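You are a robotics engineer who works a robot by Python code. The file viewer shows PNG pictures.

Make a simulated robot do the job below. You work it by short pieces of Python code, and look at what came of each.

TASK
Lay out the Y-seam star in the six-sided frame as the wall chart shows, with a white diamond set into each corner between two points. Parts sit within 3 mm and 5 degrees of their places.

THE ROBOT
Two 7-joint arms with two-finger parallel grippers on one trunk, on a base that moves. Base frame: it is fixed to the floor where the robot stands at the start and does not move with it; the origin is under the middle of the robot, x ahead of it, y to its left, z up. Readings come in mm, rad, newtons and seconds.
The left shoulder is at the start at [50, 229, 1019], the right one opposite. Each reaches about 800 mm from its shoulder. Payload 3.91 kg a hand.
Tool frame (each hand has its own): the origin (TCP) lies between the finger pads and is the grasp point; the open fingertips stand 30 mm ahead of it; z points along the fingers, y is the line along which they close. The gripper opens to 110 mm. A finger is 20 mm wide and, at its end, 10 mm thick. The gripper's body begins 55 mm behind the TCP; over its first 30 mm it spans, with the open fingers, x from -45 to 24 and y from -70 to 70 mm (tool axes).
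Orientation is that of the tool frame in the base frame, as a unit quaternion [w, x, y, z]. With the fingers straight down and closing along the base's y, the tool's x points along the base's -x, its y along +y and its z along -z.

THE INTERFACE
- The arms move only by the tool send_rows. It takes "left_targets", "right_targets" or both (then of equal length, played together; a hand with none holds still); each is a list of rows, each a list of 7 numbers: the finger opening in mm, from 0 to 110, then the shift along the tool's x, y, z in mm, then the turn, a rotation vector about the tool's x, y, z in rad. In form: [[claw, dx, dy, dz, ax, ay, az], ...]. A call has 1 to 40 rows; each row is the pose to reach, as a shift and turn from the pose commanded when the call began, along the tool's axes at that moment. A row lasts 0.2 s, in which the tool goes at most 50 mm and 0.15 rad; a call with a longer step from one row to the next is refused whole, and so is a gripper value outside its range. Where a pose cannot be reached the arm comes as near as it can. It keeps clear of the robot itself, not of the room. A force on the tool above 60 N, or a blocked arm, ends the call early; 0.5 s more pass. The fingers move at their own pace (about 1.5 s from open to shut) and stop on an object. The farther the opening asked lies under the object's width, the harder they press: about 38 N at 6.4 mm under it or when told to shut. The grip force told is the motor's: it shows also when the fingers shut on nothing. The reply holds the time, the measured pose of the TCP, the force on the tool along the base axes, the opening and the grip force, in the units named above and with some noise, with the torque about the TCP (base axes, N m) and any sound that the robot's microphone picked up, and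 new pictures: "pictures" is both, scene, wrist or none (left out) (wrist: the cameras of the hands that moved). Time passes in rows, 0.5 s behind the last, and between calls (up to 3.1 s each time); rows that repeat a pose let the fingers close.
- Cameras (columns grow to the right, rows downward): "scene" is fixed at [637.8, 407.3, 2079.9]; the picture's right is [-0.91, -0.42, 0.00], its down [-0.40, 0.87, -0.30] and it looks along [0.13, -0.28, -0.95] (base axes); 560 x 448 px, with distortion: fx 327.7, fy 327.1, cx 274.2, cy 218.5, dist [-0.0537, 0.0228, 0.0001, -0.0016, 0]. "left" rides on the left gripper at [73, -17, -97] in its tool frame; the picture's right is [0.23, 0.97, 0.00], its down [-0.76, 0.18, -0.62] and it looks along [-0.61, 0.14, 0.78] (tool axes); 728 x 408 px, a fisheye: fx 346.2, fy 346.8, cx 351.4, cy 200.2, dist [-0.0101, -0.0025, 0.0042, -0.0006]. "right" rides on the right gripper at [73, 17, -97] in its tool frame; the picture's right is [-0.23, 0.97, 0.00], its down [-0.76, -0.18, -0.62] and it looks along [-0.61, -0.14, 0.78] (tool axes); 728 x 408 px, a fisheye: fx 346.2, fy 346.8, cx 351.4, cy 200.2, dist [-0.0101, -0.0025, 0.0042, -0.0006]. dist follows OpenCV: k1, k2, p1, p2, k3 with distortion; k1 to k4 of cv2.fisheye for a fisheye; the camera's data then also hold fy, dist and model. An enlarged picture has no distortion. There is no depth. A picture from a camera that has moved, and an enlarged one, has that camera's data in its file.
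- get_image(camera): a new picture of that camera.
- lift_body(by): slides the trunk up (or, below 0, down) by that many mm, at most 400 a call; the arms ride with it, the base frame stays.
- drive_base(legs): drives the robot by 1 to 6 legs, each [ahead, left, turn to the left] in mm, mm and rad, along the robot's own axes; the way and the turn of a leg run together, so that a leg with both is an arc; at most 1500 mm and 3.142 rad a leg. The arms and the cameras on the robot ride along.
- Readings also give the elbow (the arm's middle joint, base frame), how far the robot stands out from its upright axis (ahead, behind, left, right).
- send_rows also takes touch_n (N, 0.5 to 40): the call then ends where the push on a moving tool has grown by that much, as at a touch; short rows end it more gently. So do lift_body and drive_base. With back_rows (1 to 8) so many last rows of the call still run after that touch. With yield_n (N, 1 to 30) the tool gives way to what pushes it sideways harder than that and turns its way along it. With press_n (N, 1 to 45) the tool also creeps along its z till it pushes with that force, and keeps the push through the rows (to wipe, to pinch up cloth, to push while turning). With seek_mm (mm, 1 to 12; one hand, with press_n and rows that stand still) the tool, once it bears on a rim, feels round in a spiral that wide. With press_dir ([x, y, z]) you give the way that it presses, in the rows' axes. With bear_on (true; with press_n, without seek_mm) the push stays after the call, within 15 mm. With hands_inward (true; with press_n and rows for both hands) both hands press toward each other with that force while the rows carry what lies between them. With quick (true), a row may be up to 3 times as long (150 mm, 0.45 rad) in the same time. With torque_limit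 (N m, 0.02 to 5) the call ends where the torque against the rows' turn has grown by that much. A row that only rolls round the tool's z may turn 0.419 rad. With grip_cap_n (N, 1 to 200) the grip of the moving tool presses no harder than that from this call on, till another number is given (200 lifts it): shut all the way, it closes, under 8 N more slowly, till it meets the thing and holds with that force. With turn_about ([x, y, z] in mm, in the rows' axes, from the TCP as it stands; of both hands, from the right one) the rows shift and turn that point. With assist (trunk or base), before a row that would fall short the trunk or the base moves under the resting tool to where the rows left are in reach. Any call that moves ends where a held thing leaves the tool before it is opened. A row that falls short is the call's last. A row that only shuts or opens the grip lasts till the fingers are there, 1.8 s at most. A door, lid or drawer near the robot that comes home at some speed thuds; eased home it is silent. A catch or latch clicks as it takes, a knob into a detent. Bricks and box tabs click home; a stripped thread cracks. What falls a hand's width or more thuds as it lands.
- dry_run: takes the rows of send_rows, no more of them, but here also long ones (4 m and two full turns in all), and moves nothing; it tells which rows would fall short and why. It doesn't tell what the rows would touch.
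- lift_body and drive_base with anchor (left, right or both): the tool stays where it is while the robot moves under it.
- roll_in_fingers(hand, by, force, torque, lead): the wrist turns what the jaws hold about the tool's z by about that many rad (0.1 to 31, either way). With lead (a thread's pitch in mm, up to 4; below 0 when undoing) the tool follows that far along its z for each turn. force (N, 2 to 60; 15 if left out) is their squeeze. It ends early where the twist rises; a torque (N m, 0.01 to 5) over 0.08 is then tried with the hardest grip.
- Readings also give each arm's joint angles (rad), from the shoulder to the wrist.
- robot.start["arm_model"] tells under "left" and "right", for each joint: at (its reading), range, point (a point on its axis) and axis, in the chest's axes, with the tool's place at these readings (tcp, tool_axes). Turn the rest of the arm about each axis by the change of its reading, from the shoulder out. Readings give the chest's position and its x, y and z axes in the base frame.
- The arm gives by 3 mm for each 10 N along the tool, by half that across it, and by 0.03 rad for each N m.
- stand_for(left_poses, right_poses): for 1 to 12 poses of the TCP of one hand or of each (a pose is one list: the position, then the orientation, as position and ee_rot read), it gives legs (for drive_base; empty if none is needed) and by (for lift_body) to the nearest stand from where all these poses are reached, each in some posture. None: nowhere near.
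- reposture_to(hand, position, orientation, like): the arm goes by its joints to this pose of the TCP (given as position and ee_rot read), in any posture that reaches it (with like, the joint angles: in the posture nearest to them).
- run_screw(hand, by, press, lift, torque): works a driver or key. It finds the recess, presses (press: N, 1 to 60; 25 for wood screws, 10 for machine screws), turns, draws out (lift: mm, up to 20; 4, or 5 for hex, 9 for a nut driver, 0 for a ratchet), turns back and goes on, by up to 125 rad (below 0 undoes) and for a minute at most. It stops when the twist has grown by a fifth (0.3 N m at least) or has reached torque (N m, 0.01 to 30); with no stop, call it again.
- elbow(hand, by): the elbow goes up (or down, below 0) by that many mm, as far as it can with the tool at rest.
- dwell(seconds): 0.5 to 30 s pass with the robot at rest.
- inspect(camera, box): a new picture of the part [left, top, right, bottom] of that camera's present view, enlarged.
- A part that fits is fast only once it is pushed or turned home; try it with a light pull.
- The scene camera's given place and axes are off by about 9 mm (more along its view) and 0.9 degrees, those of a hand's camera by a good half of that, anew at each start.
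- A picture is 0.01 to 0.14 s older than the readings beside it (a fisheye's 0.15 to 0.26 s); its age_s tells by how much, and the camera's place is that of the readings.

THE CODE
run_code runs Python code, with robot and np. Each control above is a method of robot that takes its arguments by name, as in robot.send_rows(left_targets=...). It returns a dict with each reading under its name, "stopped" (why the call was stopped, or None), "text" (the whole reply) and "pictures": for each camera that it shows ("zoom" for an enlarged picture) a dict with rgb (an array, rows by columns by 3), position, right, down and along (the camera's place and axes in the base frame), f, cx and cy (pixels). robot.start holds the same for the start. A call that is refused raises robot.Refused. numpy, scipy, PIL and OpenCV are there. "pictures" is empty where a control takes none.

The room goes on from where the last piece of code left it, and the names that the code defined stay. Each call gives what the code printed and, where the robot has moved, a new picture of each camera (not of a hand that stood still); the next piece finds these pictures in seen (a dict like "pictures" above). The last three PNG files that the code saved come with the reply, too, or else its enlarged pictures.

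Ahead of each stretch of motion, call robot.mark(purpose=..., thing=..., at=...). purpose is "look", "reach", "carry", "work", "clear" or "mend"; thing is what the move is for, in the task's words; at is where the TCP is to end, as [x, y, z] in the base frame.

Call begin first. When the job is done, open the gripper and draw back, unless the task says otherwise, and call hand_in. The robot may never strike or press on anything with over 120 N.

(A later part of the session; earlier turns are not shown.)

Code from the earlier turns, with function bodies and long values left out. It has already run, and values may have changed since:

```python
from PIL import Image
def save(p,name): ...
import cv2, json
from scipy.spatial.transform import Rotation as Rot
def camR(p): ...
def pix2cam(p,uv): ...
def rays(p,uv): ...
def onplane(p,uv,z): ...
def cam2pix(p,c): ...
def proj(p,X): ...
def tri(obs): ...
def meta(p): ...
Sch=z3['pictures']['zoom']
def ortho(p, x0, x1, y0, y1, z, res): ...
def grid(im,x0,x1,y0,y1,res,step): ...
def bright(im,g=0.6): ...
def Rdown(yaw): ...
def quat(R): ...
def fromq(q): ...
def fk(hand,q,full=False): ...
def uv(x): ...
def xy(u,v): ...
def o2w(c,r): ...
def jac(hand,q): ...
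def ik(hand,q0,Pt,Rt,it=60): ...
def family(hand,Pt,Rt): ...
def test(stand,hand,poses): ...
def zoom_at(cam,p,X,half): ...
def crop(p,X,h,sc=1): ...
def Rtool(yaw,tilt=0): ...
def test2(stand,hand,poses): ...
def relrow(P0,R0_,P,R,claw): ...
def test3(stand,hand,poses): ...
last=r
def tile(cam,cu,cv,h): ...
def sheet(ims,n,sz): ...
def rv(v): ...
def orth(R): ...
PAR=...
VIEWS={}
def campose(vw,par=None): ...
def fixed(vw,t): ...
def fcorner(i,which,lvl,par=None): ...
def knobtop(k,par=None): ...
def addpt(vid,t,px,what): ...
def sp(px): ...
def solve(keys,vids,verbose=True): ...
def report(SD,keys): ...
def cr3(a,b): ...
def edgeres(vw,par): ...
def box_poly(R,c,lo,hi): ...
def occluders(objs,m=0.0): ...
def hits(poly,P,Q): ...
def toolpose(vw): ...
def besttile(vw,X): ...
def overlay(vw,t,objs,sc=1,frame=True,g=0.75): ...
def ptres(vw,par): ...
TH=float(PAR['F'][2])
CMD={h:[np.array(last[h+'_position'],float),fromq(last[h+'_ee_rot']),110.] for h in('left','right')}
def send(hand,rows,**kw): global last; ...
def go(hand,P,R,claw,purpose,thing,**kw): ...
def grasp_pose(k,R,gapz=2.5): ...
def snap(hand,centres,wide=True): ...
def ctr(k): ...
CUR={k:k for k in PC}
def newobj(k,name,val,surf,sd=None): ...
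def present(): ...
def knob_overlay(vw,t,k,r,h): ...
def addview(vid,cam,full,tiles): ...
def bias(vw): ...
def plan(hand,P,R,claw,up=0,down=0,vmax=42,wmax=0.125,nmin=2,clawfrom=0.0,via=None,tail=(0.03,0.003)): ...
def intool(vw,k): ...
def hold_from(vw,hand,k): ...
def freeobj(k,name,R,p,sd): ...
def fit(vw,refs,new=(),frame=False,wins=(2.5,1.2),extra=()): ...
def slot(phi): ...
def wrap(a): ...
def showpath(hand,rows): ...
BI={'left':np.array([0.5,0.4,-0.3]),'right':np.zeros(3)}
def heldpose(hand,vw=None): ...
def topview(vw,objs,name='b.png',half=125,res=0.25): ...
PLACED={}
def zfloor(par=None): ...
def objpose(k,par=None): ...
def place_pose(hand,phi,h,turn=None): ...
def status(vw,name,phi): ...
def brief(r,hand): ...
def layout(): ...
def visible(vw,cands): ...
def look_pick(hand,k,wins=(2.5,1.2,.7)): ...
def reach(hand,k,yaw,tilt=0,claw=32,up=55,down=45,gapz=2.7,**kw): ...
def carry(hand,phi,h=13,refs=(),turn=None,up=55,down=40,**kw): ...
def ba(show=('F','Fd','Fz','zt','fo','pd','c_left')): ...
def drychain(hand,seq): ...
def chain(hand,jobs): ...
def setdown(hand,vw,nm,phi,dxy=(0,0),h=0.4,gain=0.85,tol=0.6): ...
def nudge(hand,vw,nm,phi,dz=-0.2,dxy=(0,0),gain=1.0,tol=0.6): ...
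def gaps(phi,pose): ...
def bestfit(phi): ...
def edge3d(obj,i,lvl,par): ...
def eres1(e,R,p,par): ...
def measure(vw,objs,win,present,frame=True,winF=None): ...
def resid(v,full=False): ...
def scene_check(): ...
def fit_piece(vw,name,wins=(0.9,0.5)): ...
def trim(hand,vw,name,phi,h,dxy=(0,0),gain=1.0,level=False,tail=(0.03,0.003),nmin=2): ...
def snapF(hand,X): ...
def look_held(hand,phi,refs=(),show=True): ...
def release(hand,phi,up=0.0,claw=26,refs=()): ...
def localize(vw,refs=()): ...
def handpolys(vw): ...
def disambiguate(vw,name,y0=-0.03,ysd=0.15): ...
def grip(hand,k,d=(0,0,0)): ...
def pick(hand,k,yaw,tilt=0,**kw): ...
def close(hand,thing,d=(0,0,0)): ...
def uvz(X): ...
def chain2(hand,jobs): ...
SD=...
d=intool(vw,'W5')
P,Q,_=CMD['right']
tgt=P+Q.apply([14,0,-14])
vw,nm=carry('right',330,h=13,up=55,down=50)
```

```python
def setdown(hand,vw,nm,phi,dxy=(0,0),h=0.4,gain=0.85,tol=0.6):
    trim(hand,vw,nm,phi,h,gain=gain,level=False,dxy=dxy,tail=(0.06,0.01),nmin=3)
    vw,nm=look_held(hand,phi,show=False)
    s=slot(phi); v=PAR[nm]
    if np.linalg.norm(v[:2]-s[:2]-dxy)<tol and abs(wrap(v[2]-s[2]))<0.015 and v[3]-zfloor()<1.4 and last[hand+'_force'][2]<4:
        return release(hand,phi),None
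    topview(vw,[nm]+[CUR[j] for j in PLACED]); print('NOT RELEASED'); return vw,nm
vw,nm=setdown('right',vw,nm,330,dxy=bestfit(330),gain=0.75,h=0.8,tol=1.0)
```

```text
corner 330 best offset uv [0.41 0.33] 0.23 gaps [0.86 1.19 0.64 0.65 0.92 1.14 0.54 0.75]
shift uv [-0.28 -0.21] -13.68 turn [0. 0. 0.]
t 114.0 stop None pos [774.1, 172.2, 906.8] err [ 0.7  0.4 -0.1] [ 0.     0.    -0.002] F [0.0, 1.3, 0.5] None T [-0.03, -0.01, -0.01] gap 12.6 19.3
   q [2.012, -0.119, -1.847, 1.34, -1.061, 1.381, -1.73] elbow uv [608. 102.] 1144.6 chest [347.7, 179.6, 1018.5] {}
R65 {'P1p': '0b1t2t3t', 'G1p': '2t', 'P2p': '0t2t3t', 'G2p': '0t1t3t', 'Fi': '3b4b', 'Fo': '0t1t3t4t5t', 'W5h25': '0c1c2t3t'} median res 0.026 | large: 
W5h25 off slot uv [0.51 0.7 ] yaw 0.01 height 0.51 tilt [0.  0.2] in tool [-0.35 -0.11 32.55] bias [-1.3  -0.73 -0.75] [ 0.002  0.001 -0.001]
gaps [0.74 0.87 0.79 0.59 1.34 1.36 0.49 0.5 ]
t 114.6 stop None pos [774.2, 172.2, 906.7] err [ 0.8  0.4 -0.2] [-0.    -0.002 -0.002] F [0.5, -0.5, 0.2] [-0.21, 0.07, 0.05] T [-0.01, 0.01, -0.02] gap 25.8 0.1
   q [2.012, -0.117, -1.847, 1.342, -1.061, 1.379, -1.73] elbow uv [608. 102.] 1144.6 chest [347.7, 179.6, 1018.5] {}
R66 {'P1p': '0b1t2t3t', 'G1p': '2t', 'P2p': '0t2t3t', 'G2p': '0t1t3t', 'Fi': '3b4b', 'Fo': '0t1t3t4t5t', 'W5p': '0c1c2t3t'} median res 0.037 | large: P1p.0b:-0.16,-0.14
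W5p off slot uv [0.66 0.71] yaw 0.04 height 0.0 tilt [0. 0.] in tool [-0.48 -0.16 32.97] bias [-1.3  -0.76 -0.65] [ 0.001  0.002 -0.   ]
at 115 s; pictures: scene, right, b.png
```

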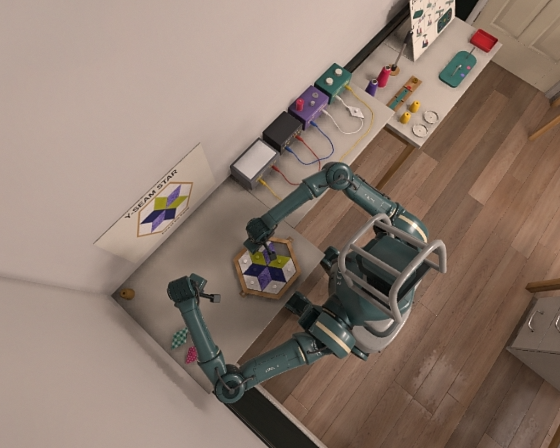

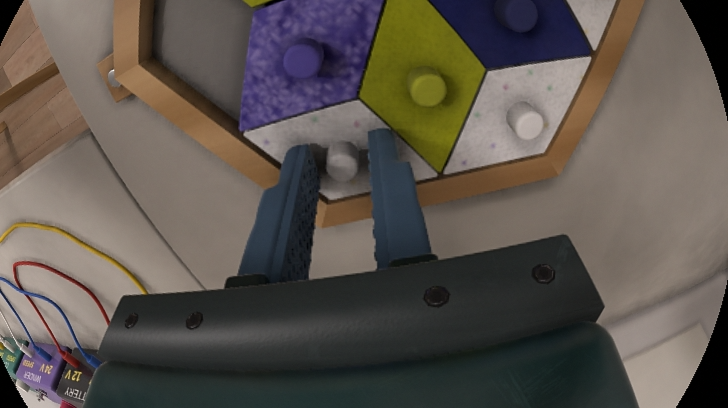

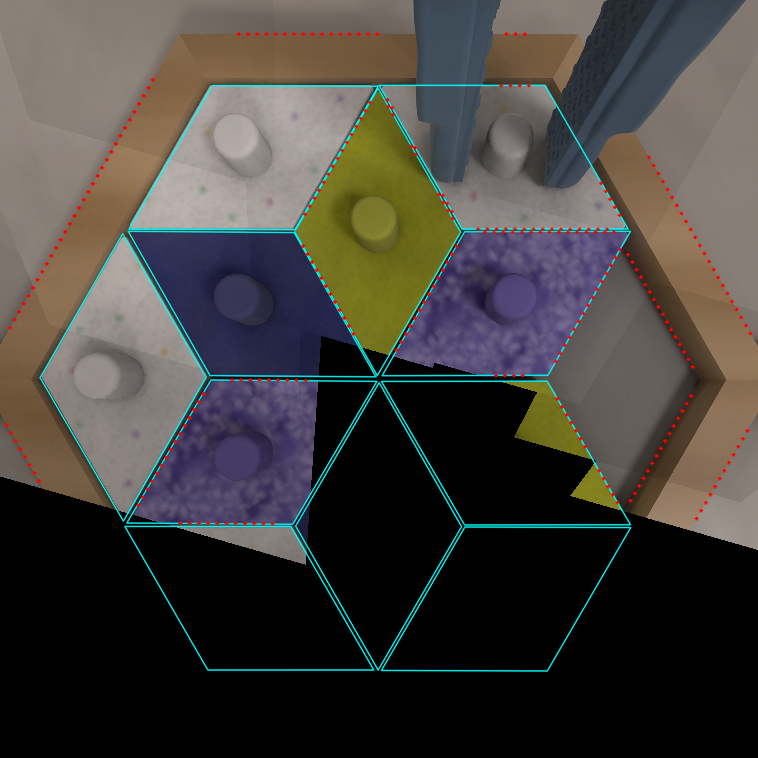

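```python
BI['right']=np.array([-1.4,0,0.6])
vw=reach('right','W6',-33,10,claw=28,up=65,down=65,gapz=2.3)
```

```text
[(690, 389, 917), (692, 373, 942), (696, 333, 953), (700, 293, 958), (704, 252, 961), (709, 211, 963), (713, 170, 964), (717, 128, 965), (722, 87, 965), (726, 46, 966), (730, 5, 965), (735, -36, 965), (739, -77, 964), (743, -118, 962), (748, -159, 961), (752, -200, 958), (756, -241, 955), (761, -282, 949), (765, -321, 937), (767, -339, 914), (767, -339, 903), (767, -339, 902), (767, -339, 902)]
t 119.3 stop None pos [636.3, -547.0, 902.0] err [ 1.5  0.6 -0. ] [-0.001  0.003 -0.001] F [-0.7, 0.3, 0.2] None T [-0.03, 0.04, -0.01] gap 28.9 0.0
   q [2.107, 1.204, -2.142, 1.026, -1.445, 1.449, -2.779] elbow uv [ 452. -237.] 1073.7 chest [347.7, 179.5, 1018.0] {}
R67 {'W6': '0t1t3b3c'} median res 0.019 | large: 
plate top centre in tool [ 1.925 -0.638 35.281] bias [-2.219 -0.227 -0.905]
at 119 s; pictures: scene, right, a.png
```

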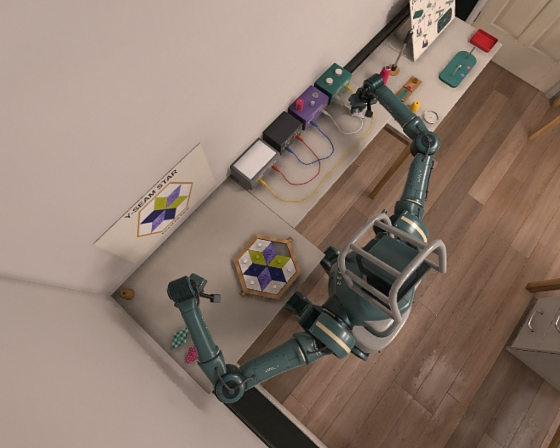

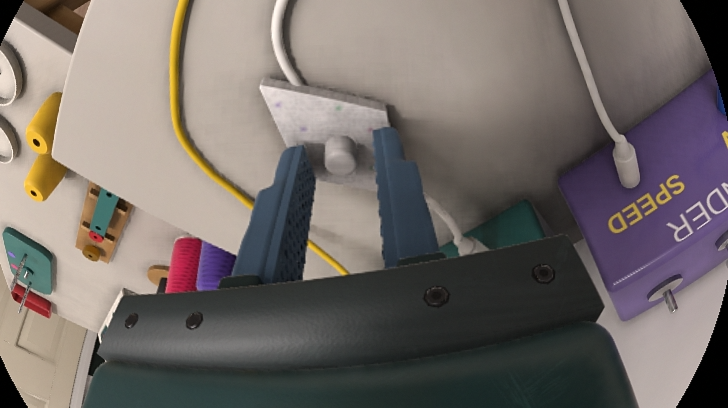

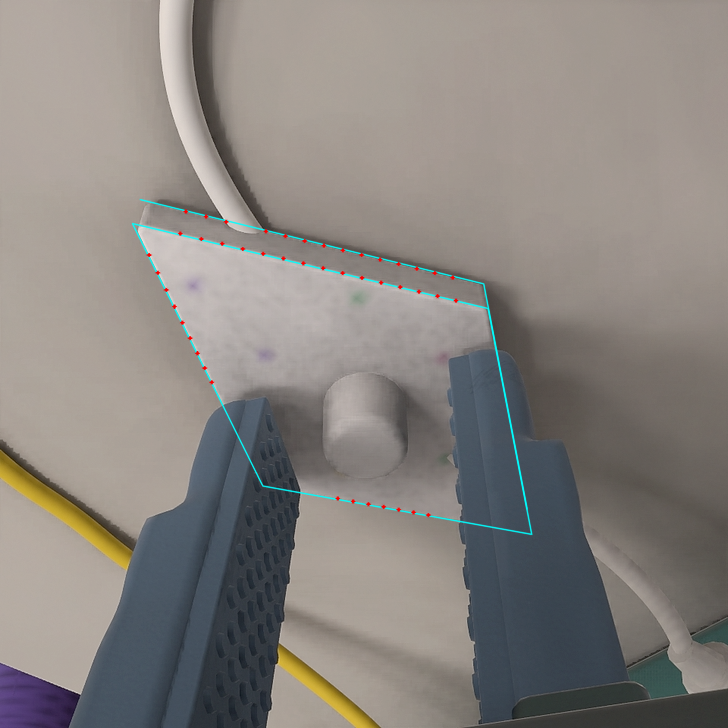

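```python
vw=grip('right','W6')
P,Q,_=CMD['right']; D=np.r_[xy(-30,3),14]
robot.mark(purpose='carry',thing='white diamond',at=[float(a) for a in P+D])
r=send('right',[relrow(P,Q,P+D*np.array([s,s,s**.7]),Q,0) for s in(.06,.2,.34,.48,.62,.76,.9,1)],touch_n=4)
```

```text
t 120.5 stop None pos [636.0, -547.5, 901.7] err [ 1.2  0.1 -0.3] [-0.004  0.002 -0.002] F [-0.9, 0.8, 0.5] [-0.18, 0.15, 0.04] T [0.0, -0.02, 0.06] gap 12.2 17.8
   q [2.105, 1.204, -2.142, 1.026, -1.445, 1.447, -2.777] elbow uv [ 452. -237.] 1073.7 chest [347.7, 179.5, 1018.0] {}
R68 {'W6g': '0t2c3c'} median res 0.055 | large: 
edges [2, 3] [(0.2, (0, 0)), (0.3, (0, 2)), (0.5, (2, 0)), (0.4, (2, 2))]
R68 {'W6g': '0t2b3b3c'} median res 0.018 | large: 
moved [ 0.321 -1.507  0.001] in tool [ 1.765  0.023 33.825] bias [-2.041  1.751  0.097] [ 0.002 -0.003 -0.002]
t 122.5 stop None pos [607.7, -534.7, 916.7] err [0.7 1.3 0.7] [-0.004  0.002 -0.002] F [0.2, 0.0, 0.1] None T [-0.01, 0.01, -0.01] gap 12.2 17.8
   q [2.206, 1.318, -2.124, 1.182, -1.531, 1.529, -2.726] elbow uv [ 419. -251.] 1065.2 chest [347.7, 179.5, 1018.0] {}
at 123 s; pictures: scene, right, a.png
```

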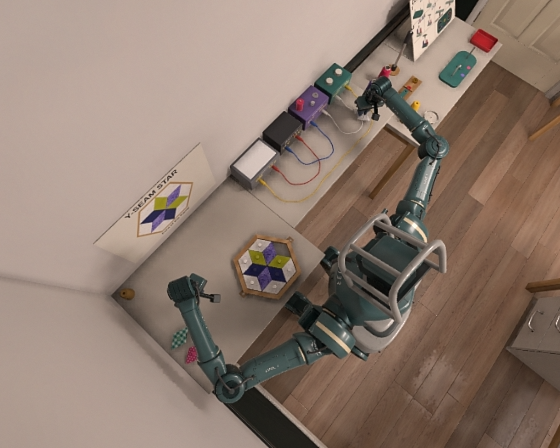

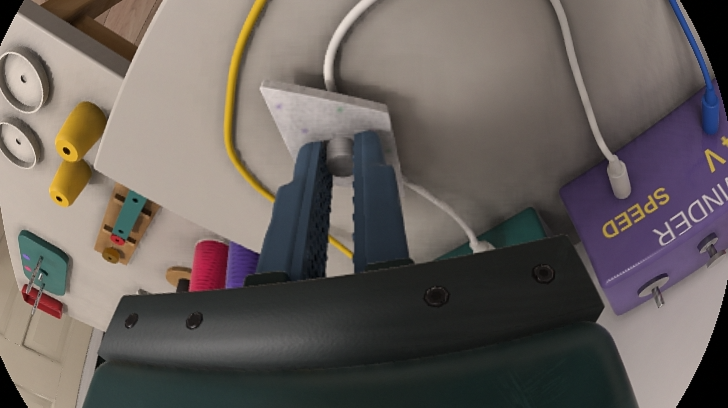

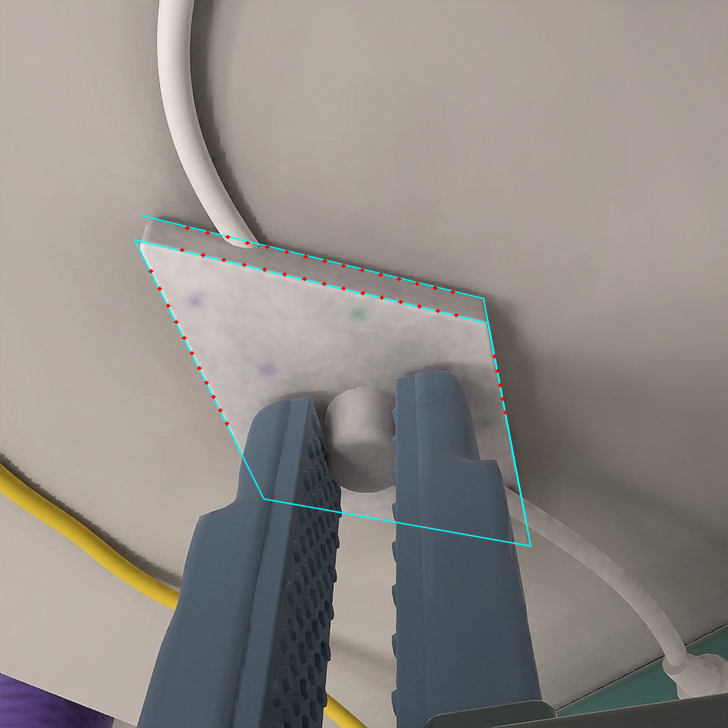

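```python
BI['right']=np.array([-1.2,-0.5,-0.7])
vw,nm=carry('right',270,h=12.5,up=50,down=50)
```

```text
turn 2.1
[(737, -336, 926), (733, -314, 945), (726, -275, 953), (719, -235, 957), (712, -195, 960), (704, -155, 962), (697, -115, 963), (690, -75, 964), (683, -34, 965), (676, 6, 965), (669, 46, 965), (662, 86, 965), (654, 126, 964), (647, 166, 964), (640, 206, 962), (633, 246, 960), (626, 286, 957), (619, 326, 950), (615, 349, 932), (615, 350, 922), (615, 350, 920), (615, 350, 920), (615, 350, 920)]
t 127.2 stop None pos [690.5, 156.7, 919.4] err [ 0.7  1.  -0.6] [ 0.     0.004 -0.001] F [0.8, 0.6, -0.5] None T [-0.01, -0.01, -0.01] gap 12.2 16.9
   q [2.161, -0.031, -1.794, 1.761, -1.152, 1.367, -0.918] elbow uv [591.  76.] 1187.9 chest [347.7, 179.5, 1018.6] {}
R69 {'P1p': '2t3t', 'G1p': '2t3t', 'P2p': '2t3t', 'G2p': '0t3t', 'Fo': '0t3t4t5t', 'W6h26': '0t2b3b3c'} median res 0.030 | large: 
W6h26 off slot uv [-0.48  0.06] yaw 0.16 height 11.93 tilt [-0.  -0.1] in tool [ 1.65  0.01 33.81] bias [-0.81 -0.82 -0.1 ] [ 0.001 -0.003 -0.002]
gaps [0.71 0.86 1.26 1.41 1.43 1.37 0.67 0.7 ]
at 127 s; pictures: scene, right, b.png
```

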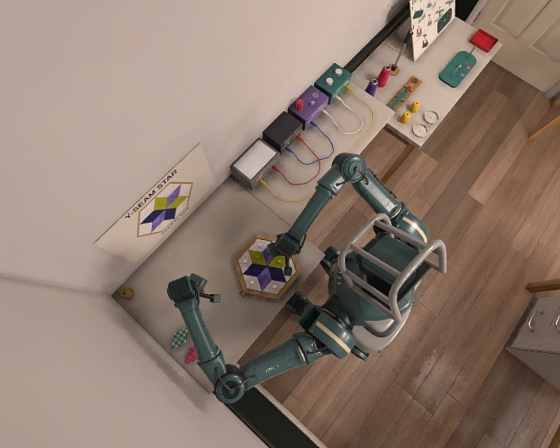

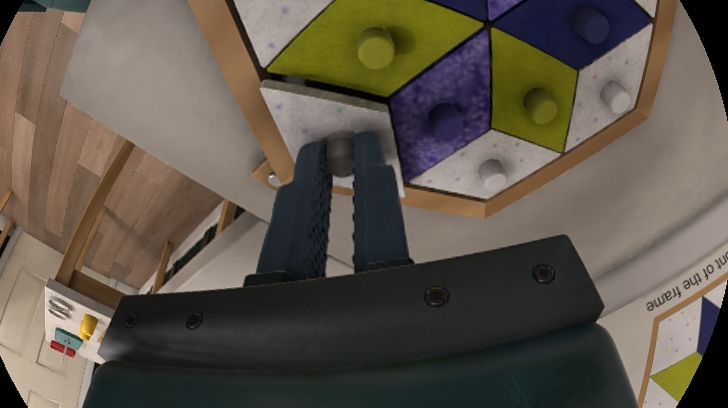

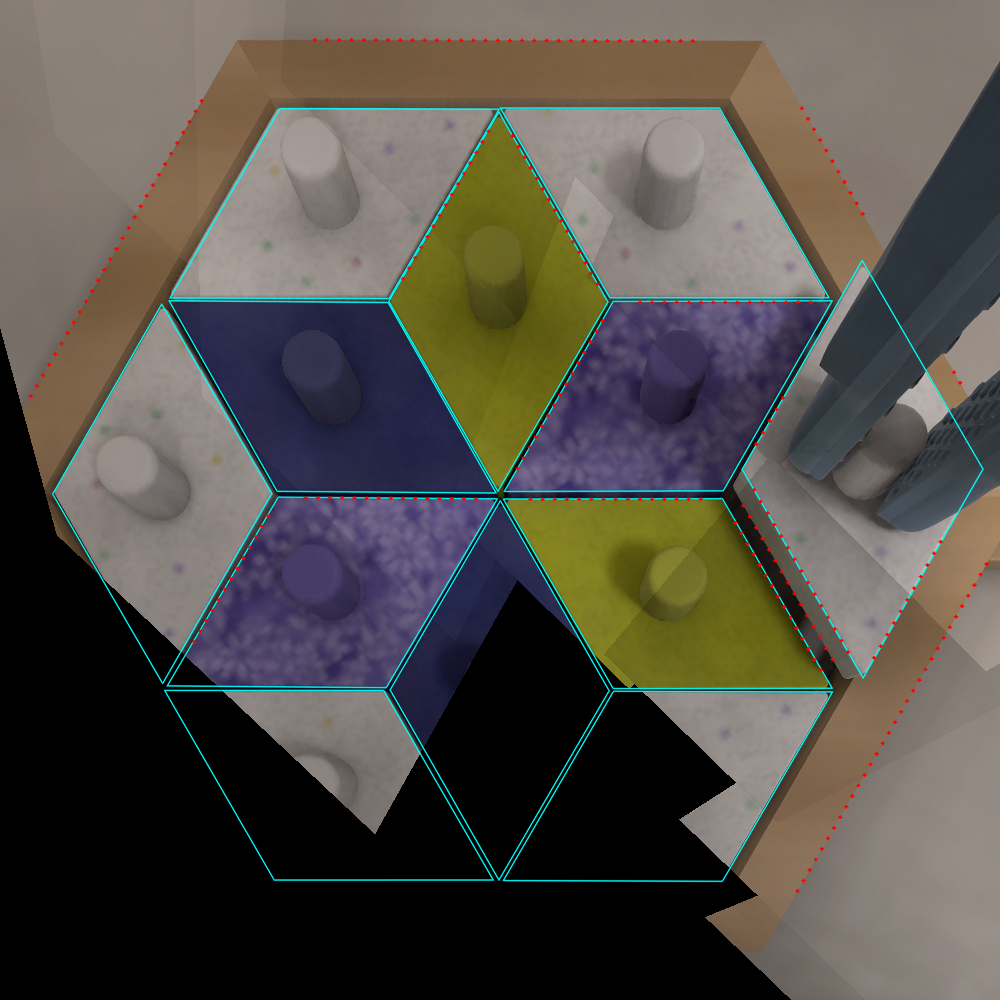

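```python
vw,nm=setdown('right',vw,nm,270,dxy=bestfit(270),gain=0.75,h=0.6,tol=1.1)
```

```text
corner 270 best offset uv [0.16 0.06] 0.14 gaps [1.14 1.06 1.   1.01 1.03 1.17 0.94 1.07]
shift uv [ 0.48 -0.01] -11.33 turn [0. 0. 0.]
t 128.3 stop None pos [691.6, 156.5, 909.2] err [1.3 1.  0.5] [-0.001  0.002  0.001] F [0.4, 0.1, -0.1] None T [0.04, 0.0, -0.02] gap 12.2 18.2
   q [2.145, -0.038, -1.812, 1.766, -1.171, 1.349, -0.908] elbow uv [595.  78.] 1183.8 chest [347.7, 179.6, 1018.6] {}
R70 {'P1p': '1b2t3t', 'G1p': '2t3t', 'P2p': '2t3t', 'G2p': '0t3t', 'Fo': '0t3t4t5t', 'W6h27': '0t2b3c'} median res 0.024 | large: 
W6h27 off slot uv [ 0.43 -0.09] yaw 0.18 height 1.11 tilt [ 0.   -0.11] in tool [ 1.61  0.02 33.8 ] bias [-1.15 -0.57 -0.59] [ 0.001 -0.003 -0.002]
gaps [1.02 1.19 0.67 0.84 1.1  1.06 1.25 1.3 ]
t 128.9 stop None pos [691.6, 156.5, 909.2] err [1.3 1.  0.5] [-0.001  0.002  0.001] F [0.1, -0.2, -0.4] [-0.21, 0.09, -0.38] T [0.01, 0.0, -0.02] gap 25.5 0.0
   q [2.145, -0.038, -1.812, 1.766, -1.171, 1.349, -0.908] elbow uv [595.  78.] 1183.8 chest [347.7, 179.6, 1018.6] {}
R71 {'P1p': '2t3t', 'G1p': '2t3t', 'P2p': '2t3t', 'G2p': '0t3t', 'Fo': '0t3t4t5t', 'W6p': '0t1t3c'} median res 0.020 | large: 
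W6p off slot uv [ 0.46 -0.12] yaw 0.09 height 0.0 tilt [0. 0.] in tool [ 1.73 -0.05 34.77] bias [-1.19 -0.63 -0.46] [ 0.001 -0.003 -0.002]
at 129 s; pictures: scene, right, b.png
```

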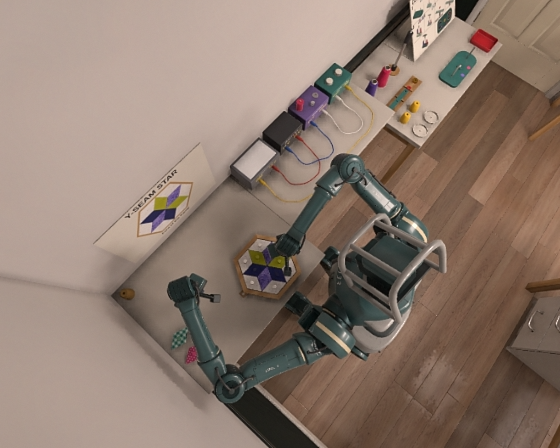

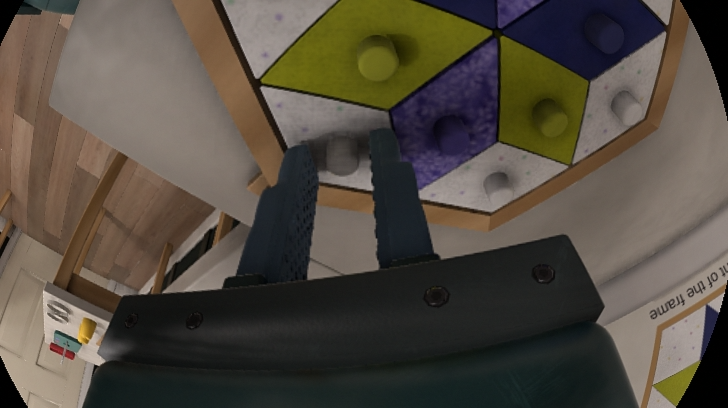

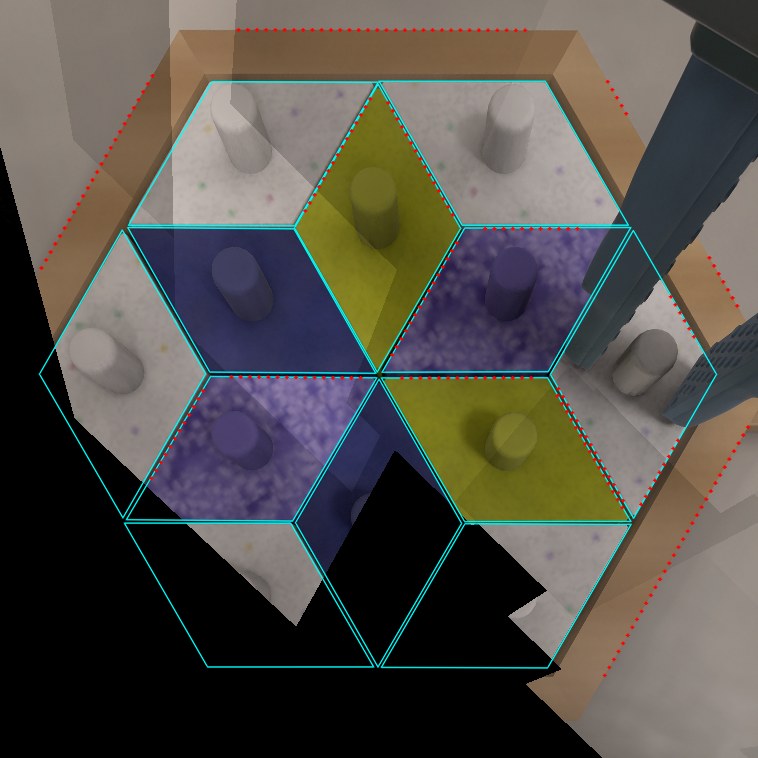

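```python
r=go('right',np.r_[xy(600,170),1040],Rtool(TH+np.radians(-10)),70,'clear','white diamond',up=70,clawfrom=0.4,tail=(0.03,))
vs=scene_check(); del VIEWS[vs['id']]
a=np.array(Image.open('b.png')); topview(vs,[],name='b.png',res=.3); b=np.array(Image.open('b.png'))
# chart, straightened by its six inner corners
src=np.float32([(133,250),(310,80),(437,82),(408,218),(265,365),(123,388)]); n=b.shape[0]
dst=np.float32([(n/2+300*np.cos(t),n/2-300*np.sin(t)) for t in np.radians([120,60,0,-60,-120,180])])
ch=cv2.warpPerspective(bright(Sch['rgb'],.75),cv2.findHomography(src,dst)[0],(n,n))
save(np.hstack([ch,b]),'a.png'); save(a,'b.png'); layout()
vr=snap('right',[],wide=True); c=proj(fixed(vr,vr['full']),np.r_[PAR['F'][:2],875])[0]; print(c)
vr['tiles']+=[tile('right',min(700,c[0]),max(30,c[1]),75)]; save(bright(vr['tiles'][-1]['rgb'],.75),'c.png')
```

```text
t 131.0 stop None pos [623.8, -11.0, 1039.1] err [ 0.3  1.  -0.9] [0.002 0.001 0.004] F [-0.6, -0.6, -0.3] None T [0.0, 0.0, 0.02] gap 70.2 0.0
   q [2.225, 0.639, -1.56, 2.005, -0.92, 1.7, -1.545] elbow uv [ 543. -120.] 1178.8 chest [349.0, 180.2, 1019.4] {}
S72 {'P1p': '1t2t', 'G1p': '2t3t', 'N2p': '0t1t', 'P2p': '1t2t', 'N1p': '2t3t', 'G2p': '2t3t', 'W3p': '0c1t2t3c', 'W4p': '0c1c2t3t', 'W1p': '0c1t2t3t', 'W2p': '0t1c2t3t', 'W5p': '0c1c2t3t', 'W6p': '0t1t2c3c', 'Fi': '1t2t', 'Fo': '0t1b2b3t4t5t'} median res 0.177 | large: P1p.2t:-0.30,-0.19 G1p.3t:+0.32,+0.31 N2p.0t:+0.30,+0.32 N2p.1t:+1.02,+0.81 N1p.2t:+0.43,+0.35 N1p.3t:+0.38,+0.39 G2p.2t:+0.35,+0.42 W3p.3c:+0.12,+0.18 W4p.0c:-0.35,-0.38 W4p.2t:+0.41,+0.35 W1p.0c:-0.11,-0.16 W1p.1t:-0.82,-0.91 W1p.2t:+0.24,+0.19 W1p.3t:+0.73,+0.66 W2p.0t:-0.19,-0.11 W2p.1c:-0.37,-0.36 W2p.3t:+0.44,+0.46 W5p.2t:-0.18,-0.21 W6p.1t:-0.12,-0.17 Fi.1t:-0.66,-0.55 Fi.2t:-0.74,-0.74 Fo.1b:-0.91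,-0.91 Fo.2b:-0.59,-0.39 Fo.3t:-0.11,-0.18 Fo.4t:-0.32,-0.37 Fo.5t:-0.23,-0.18
   P1 300 off uv [ 0.77 -0.19] yaw 0.22
   G1 240 off uv [-0.16 -0.12] yaw 0.13
   N2 180 off uv [-0.16 -0.05] yaw -0.17
   P2 120 off uv [ 0.08 -0.13] yaw -0.43
   N1 60 off uv [ 0.53 -0.18] yaw -0.4
   G2 0 off uv [0.16 0.32] yaw -0.12
   W3 210 off uv [ 0.11 -0.2 ] yaw -0.15
   W4 150 off uv [0.31 0.66] yaw 0.07
   W1 30 off uv [ 0.42 -0.64] yaw -0.13
   W2 90 off uv [0.48 0.45] yaw 0.18
   W5 330 off uv [0.66 0.71] yaw 0.04
   W6 270 off uv [ 0.46 -0.12] yaw 0.09
[625.65   12.804]
at 131 s; pictures: scene, right, a.png, b.png, c.png
```

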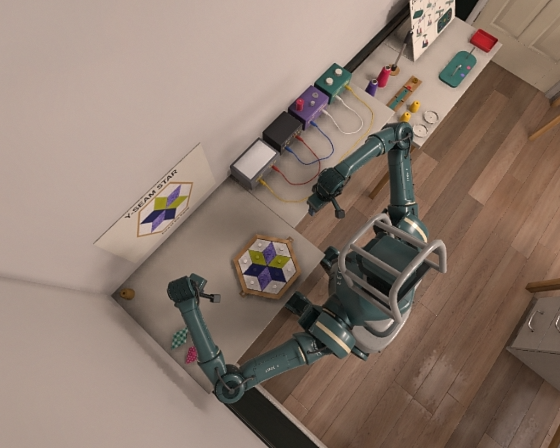

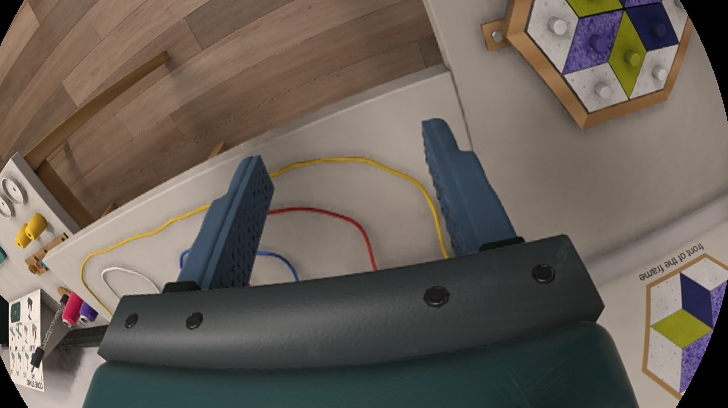

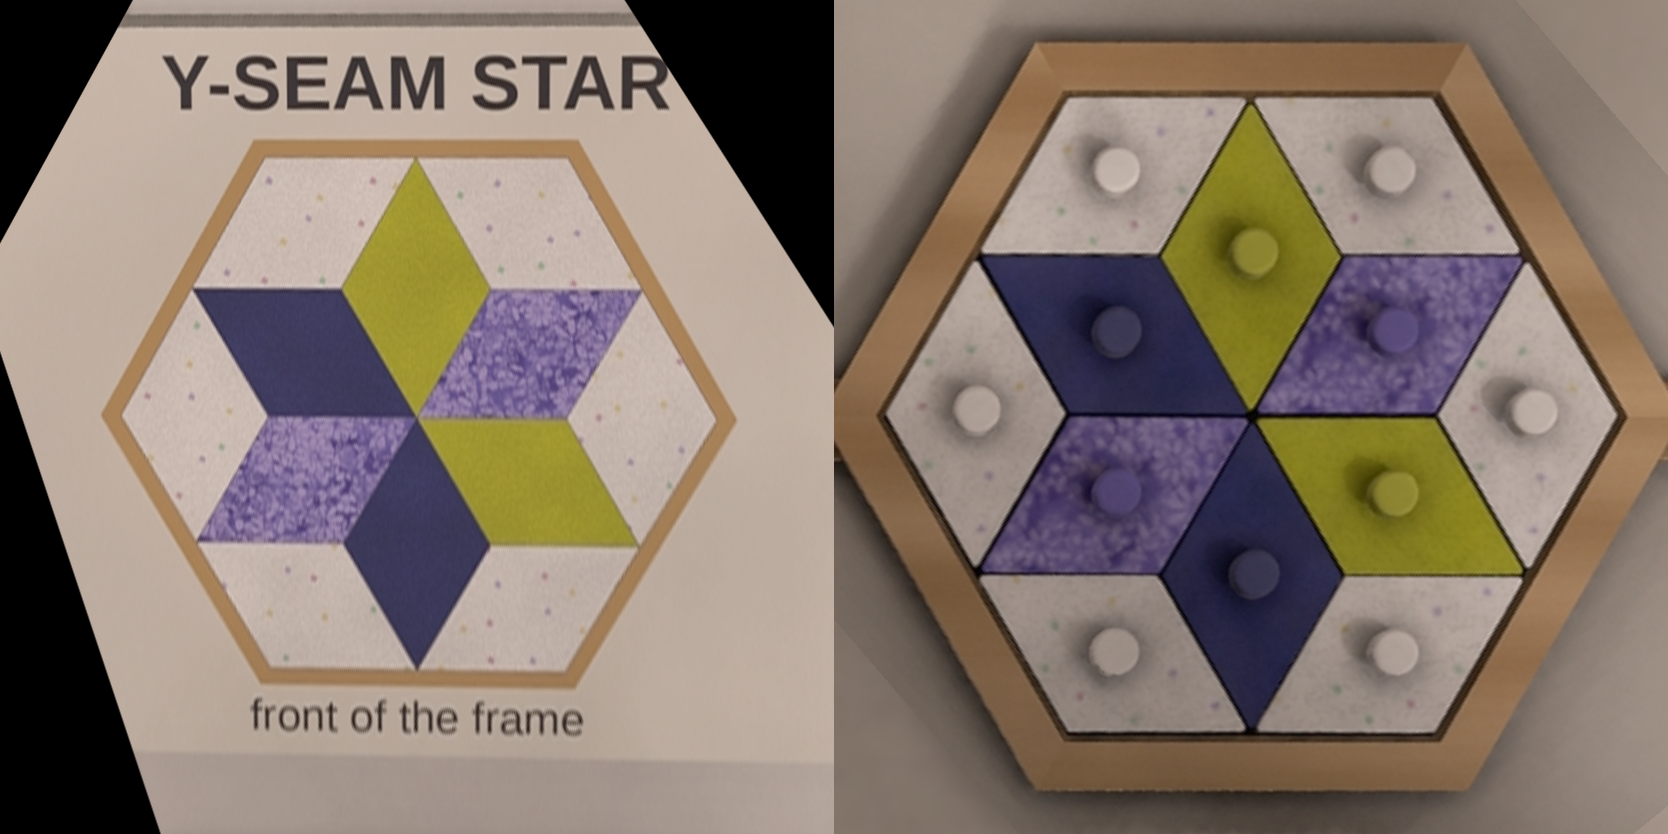

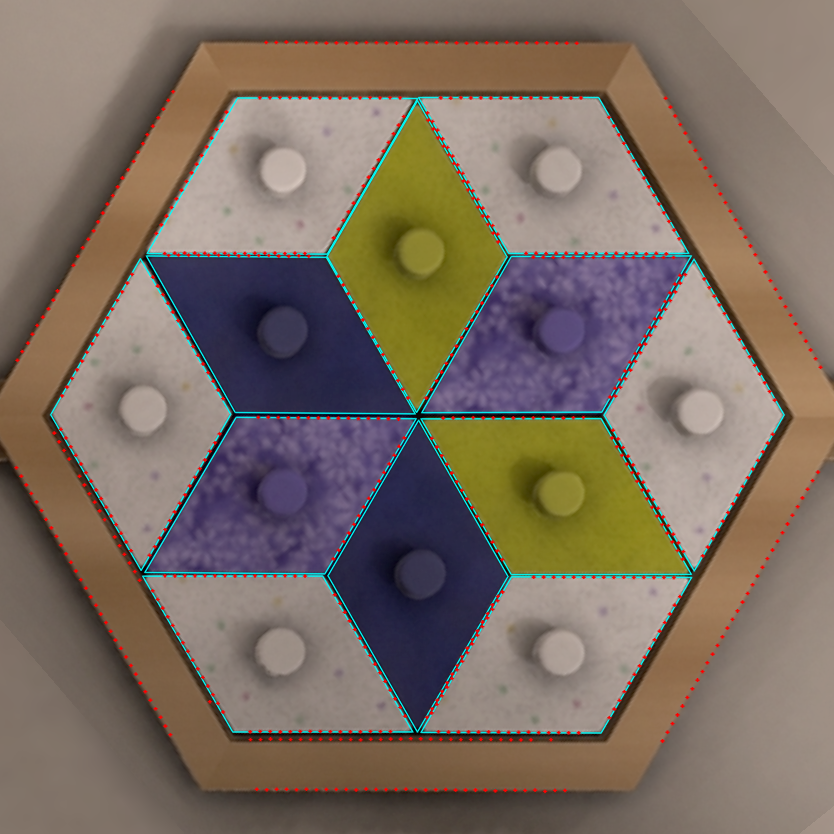

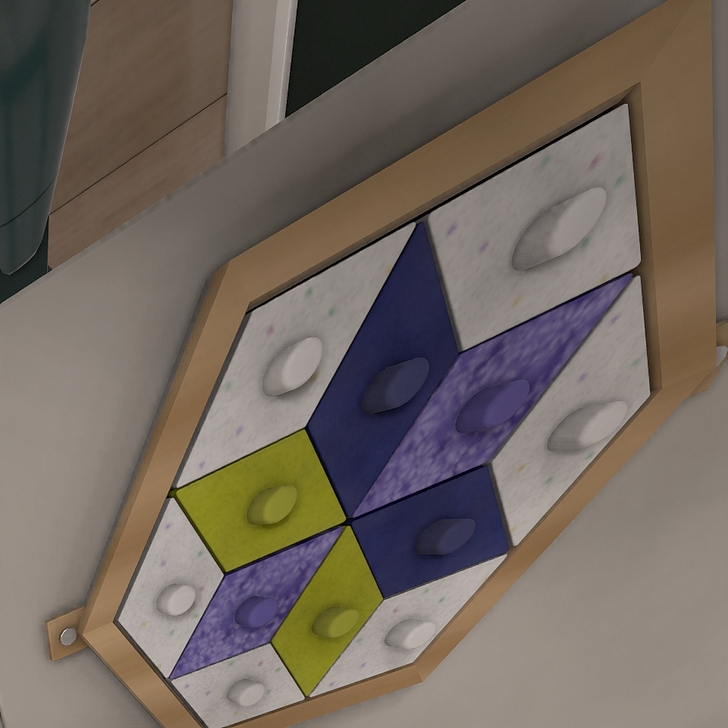

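Request:
hand_in()

```text
Handed in.
```

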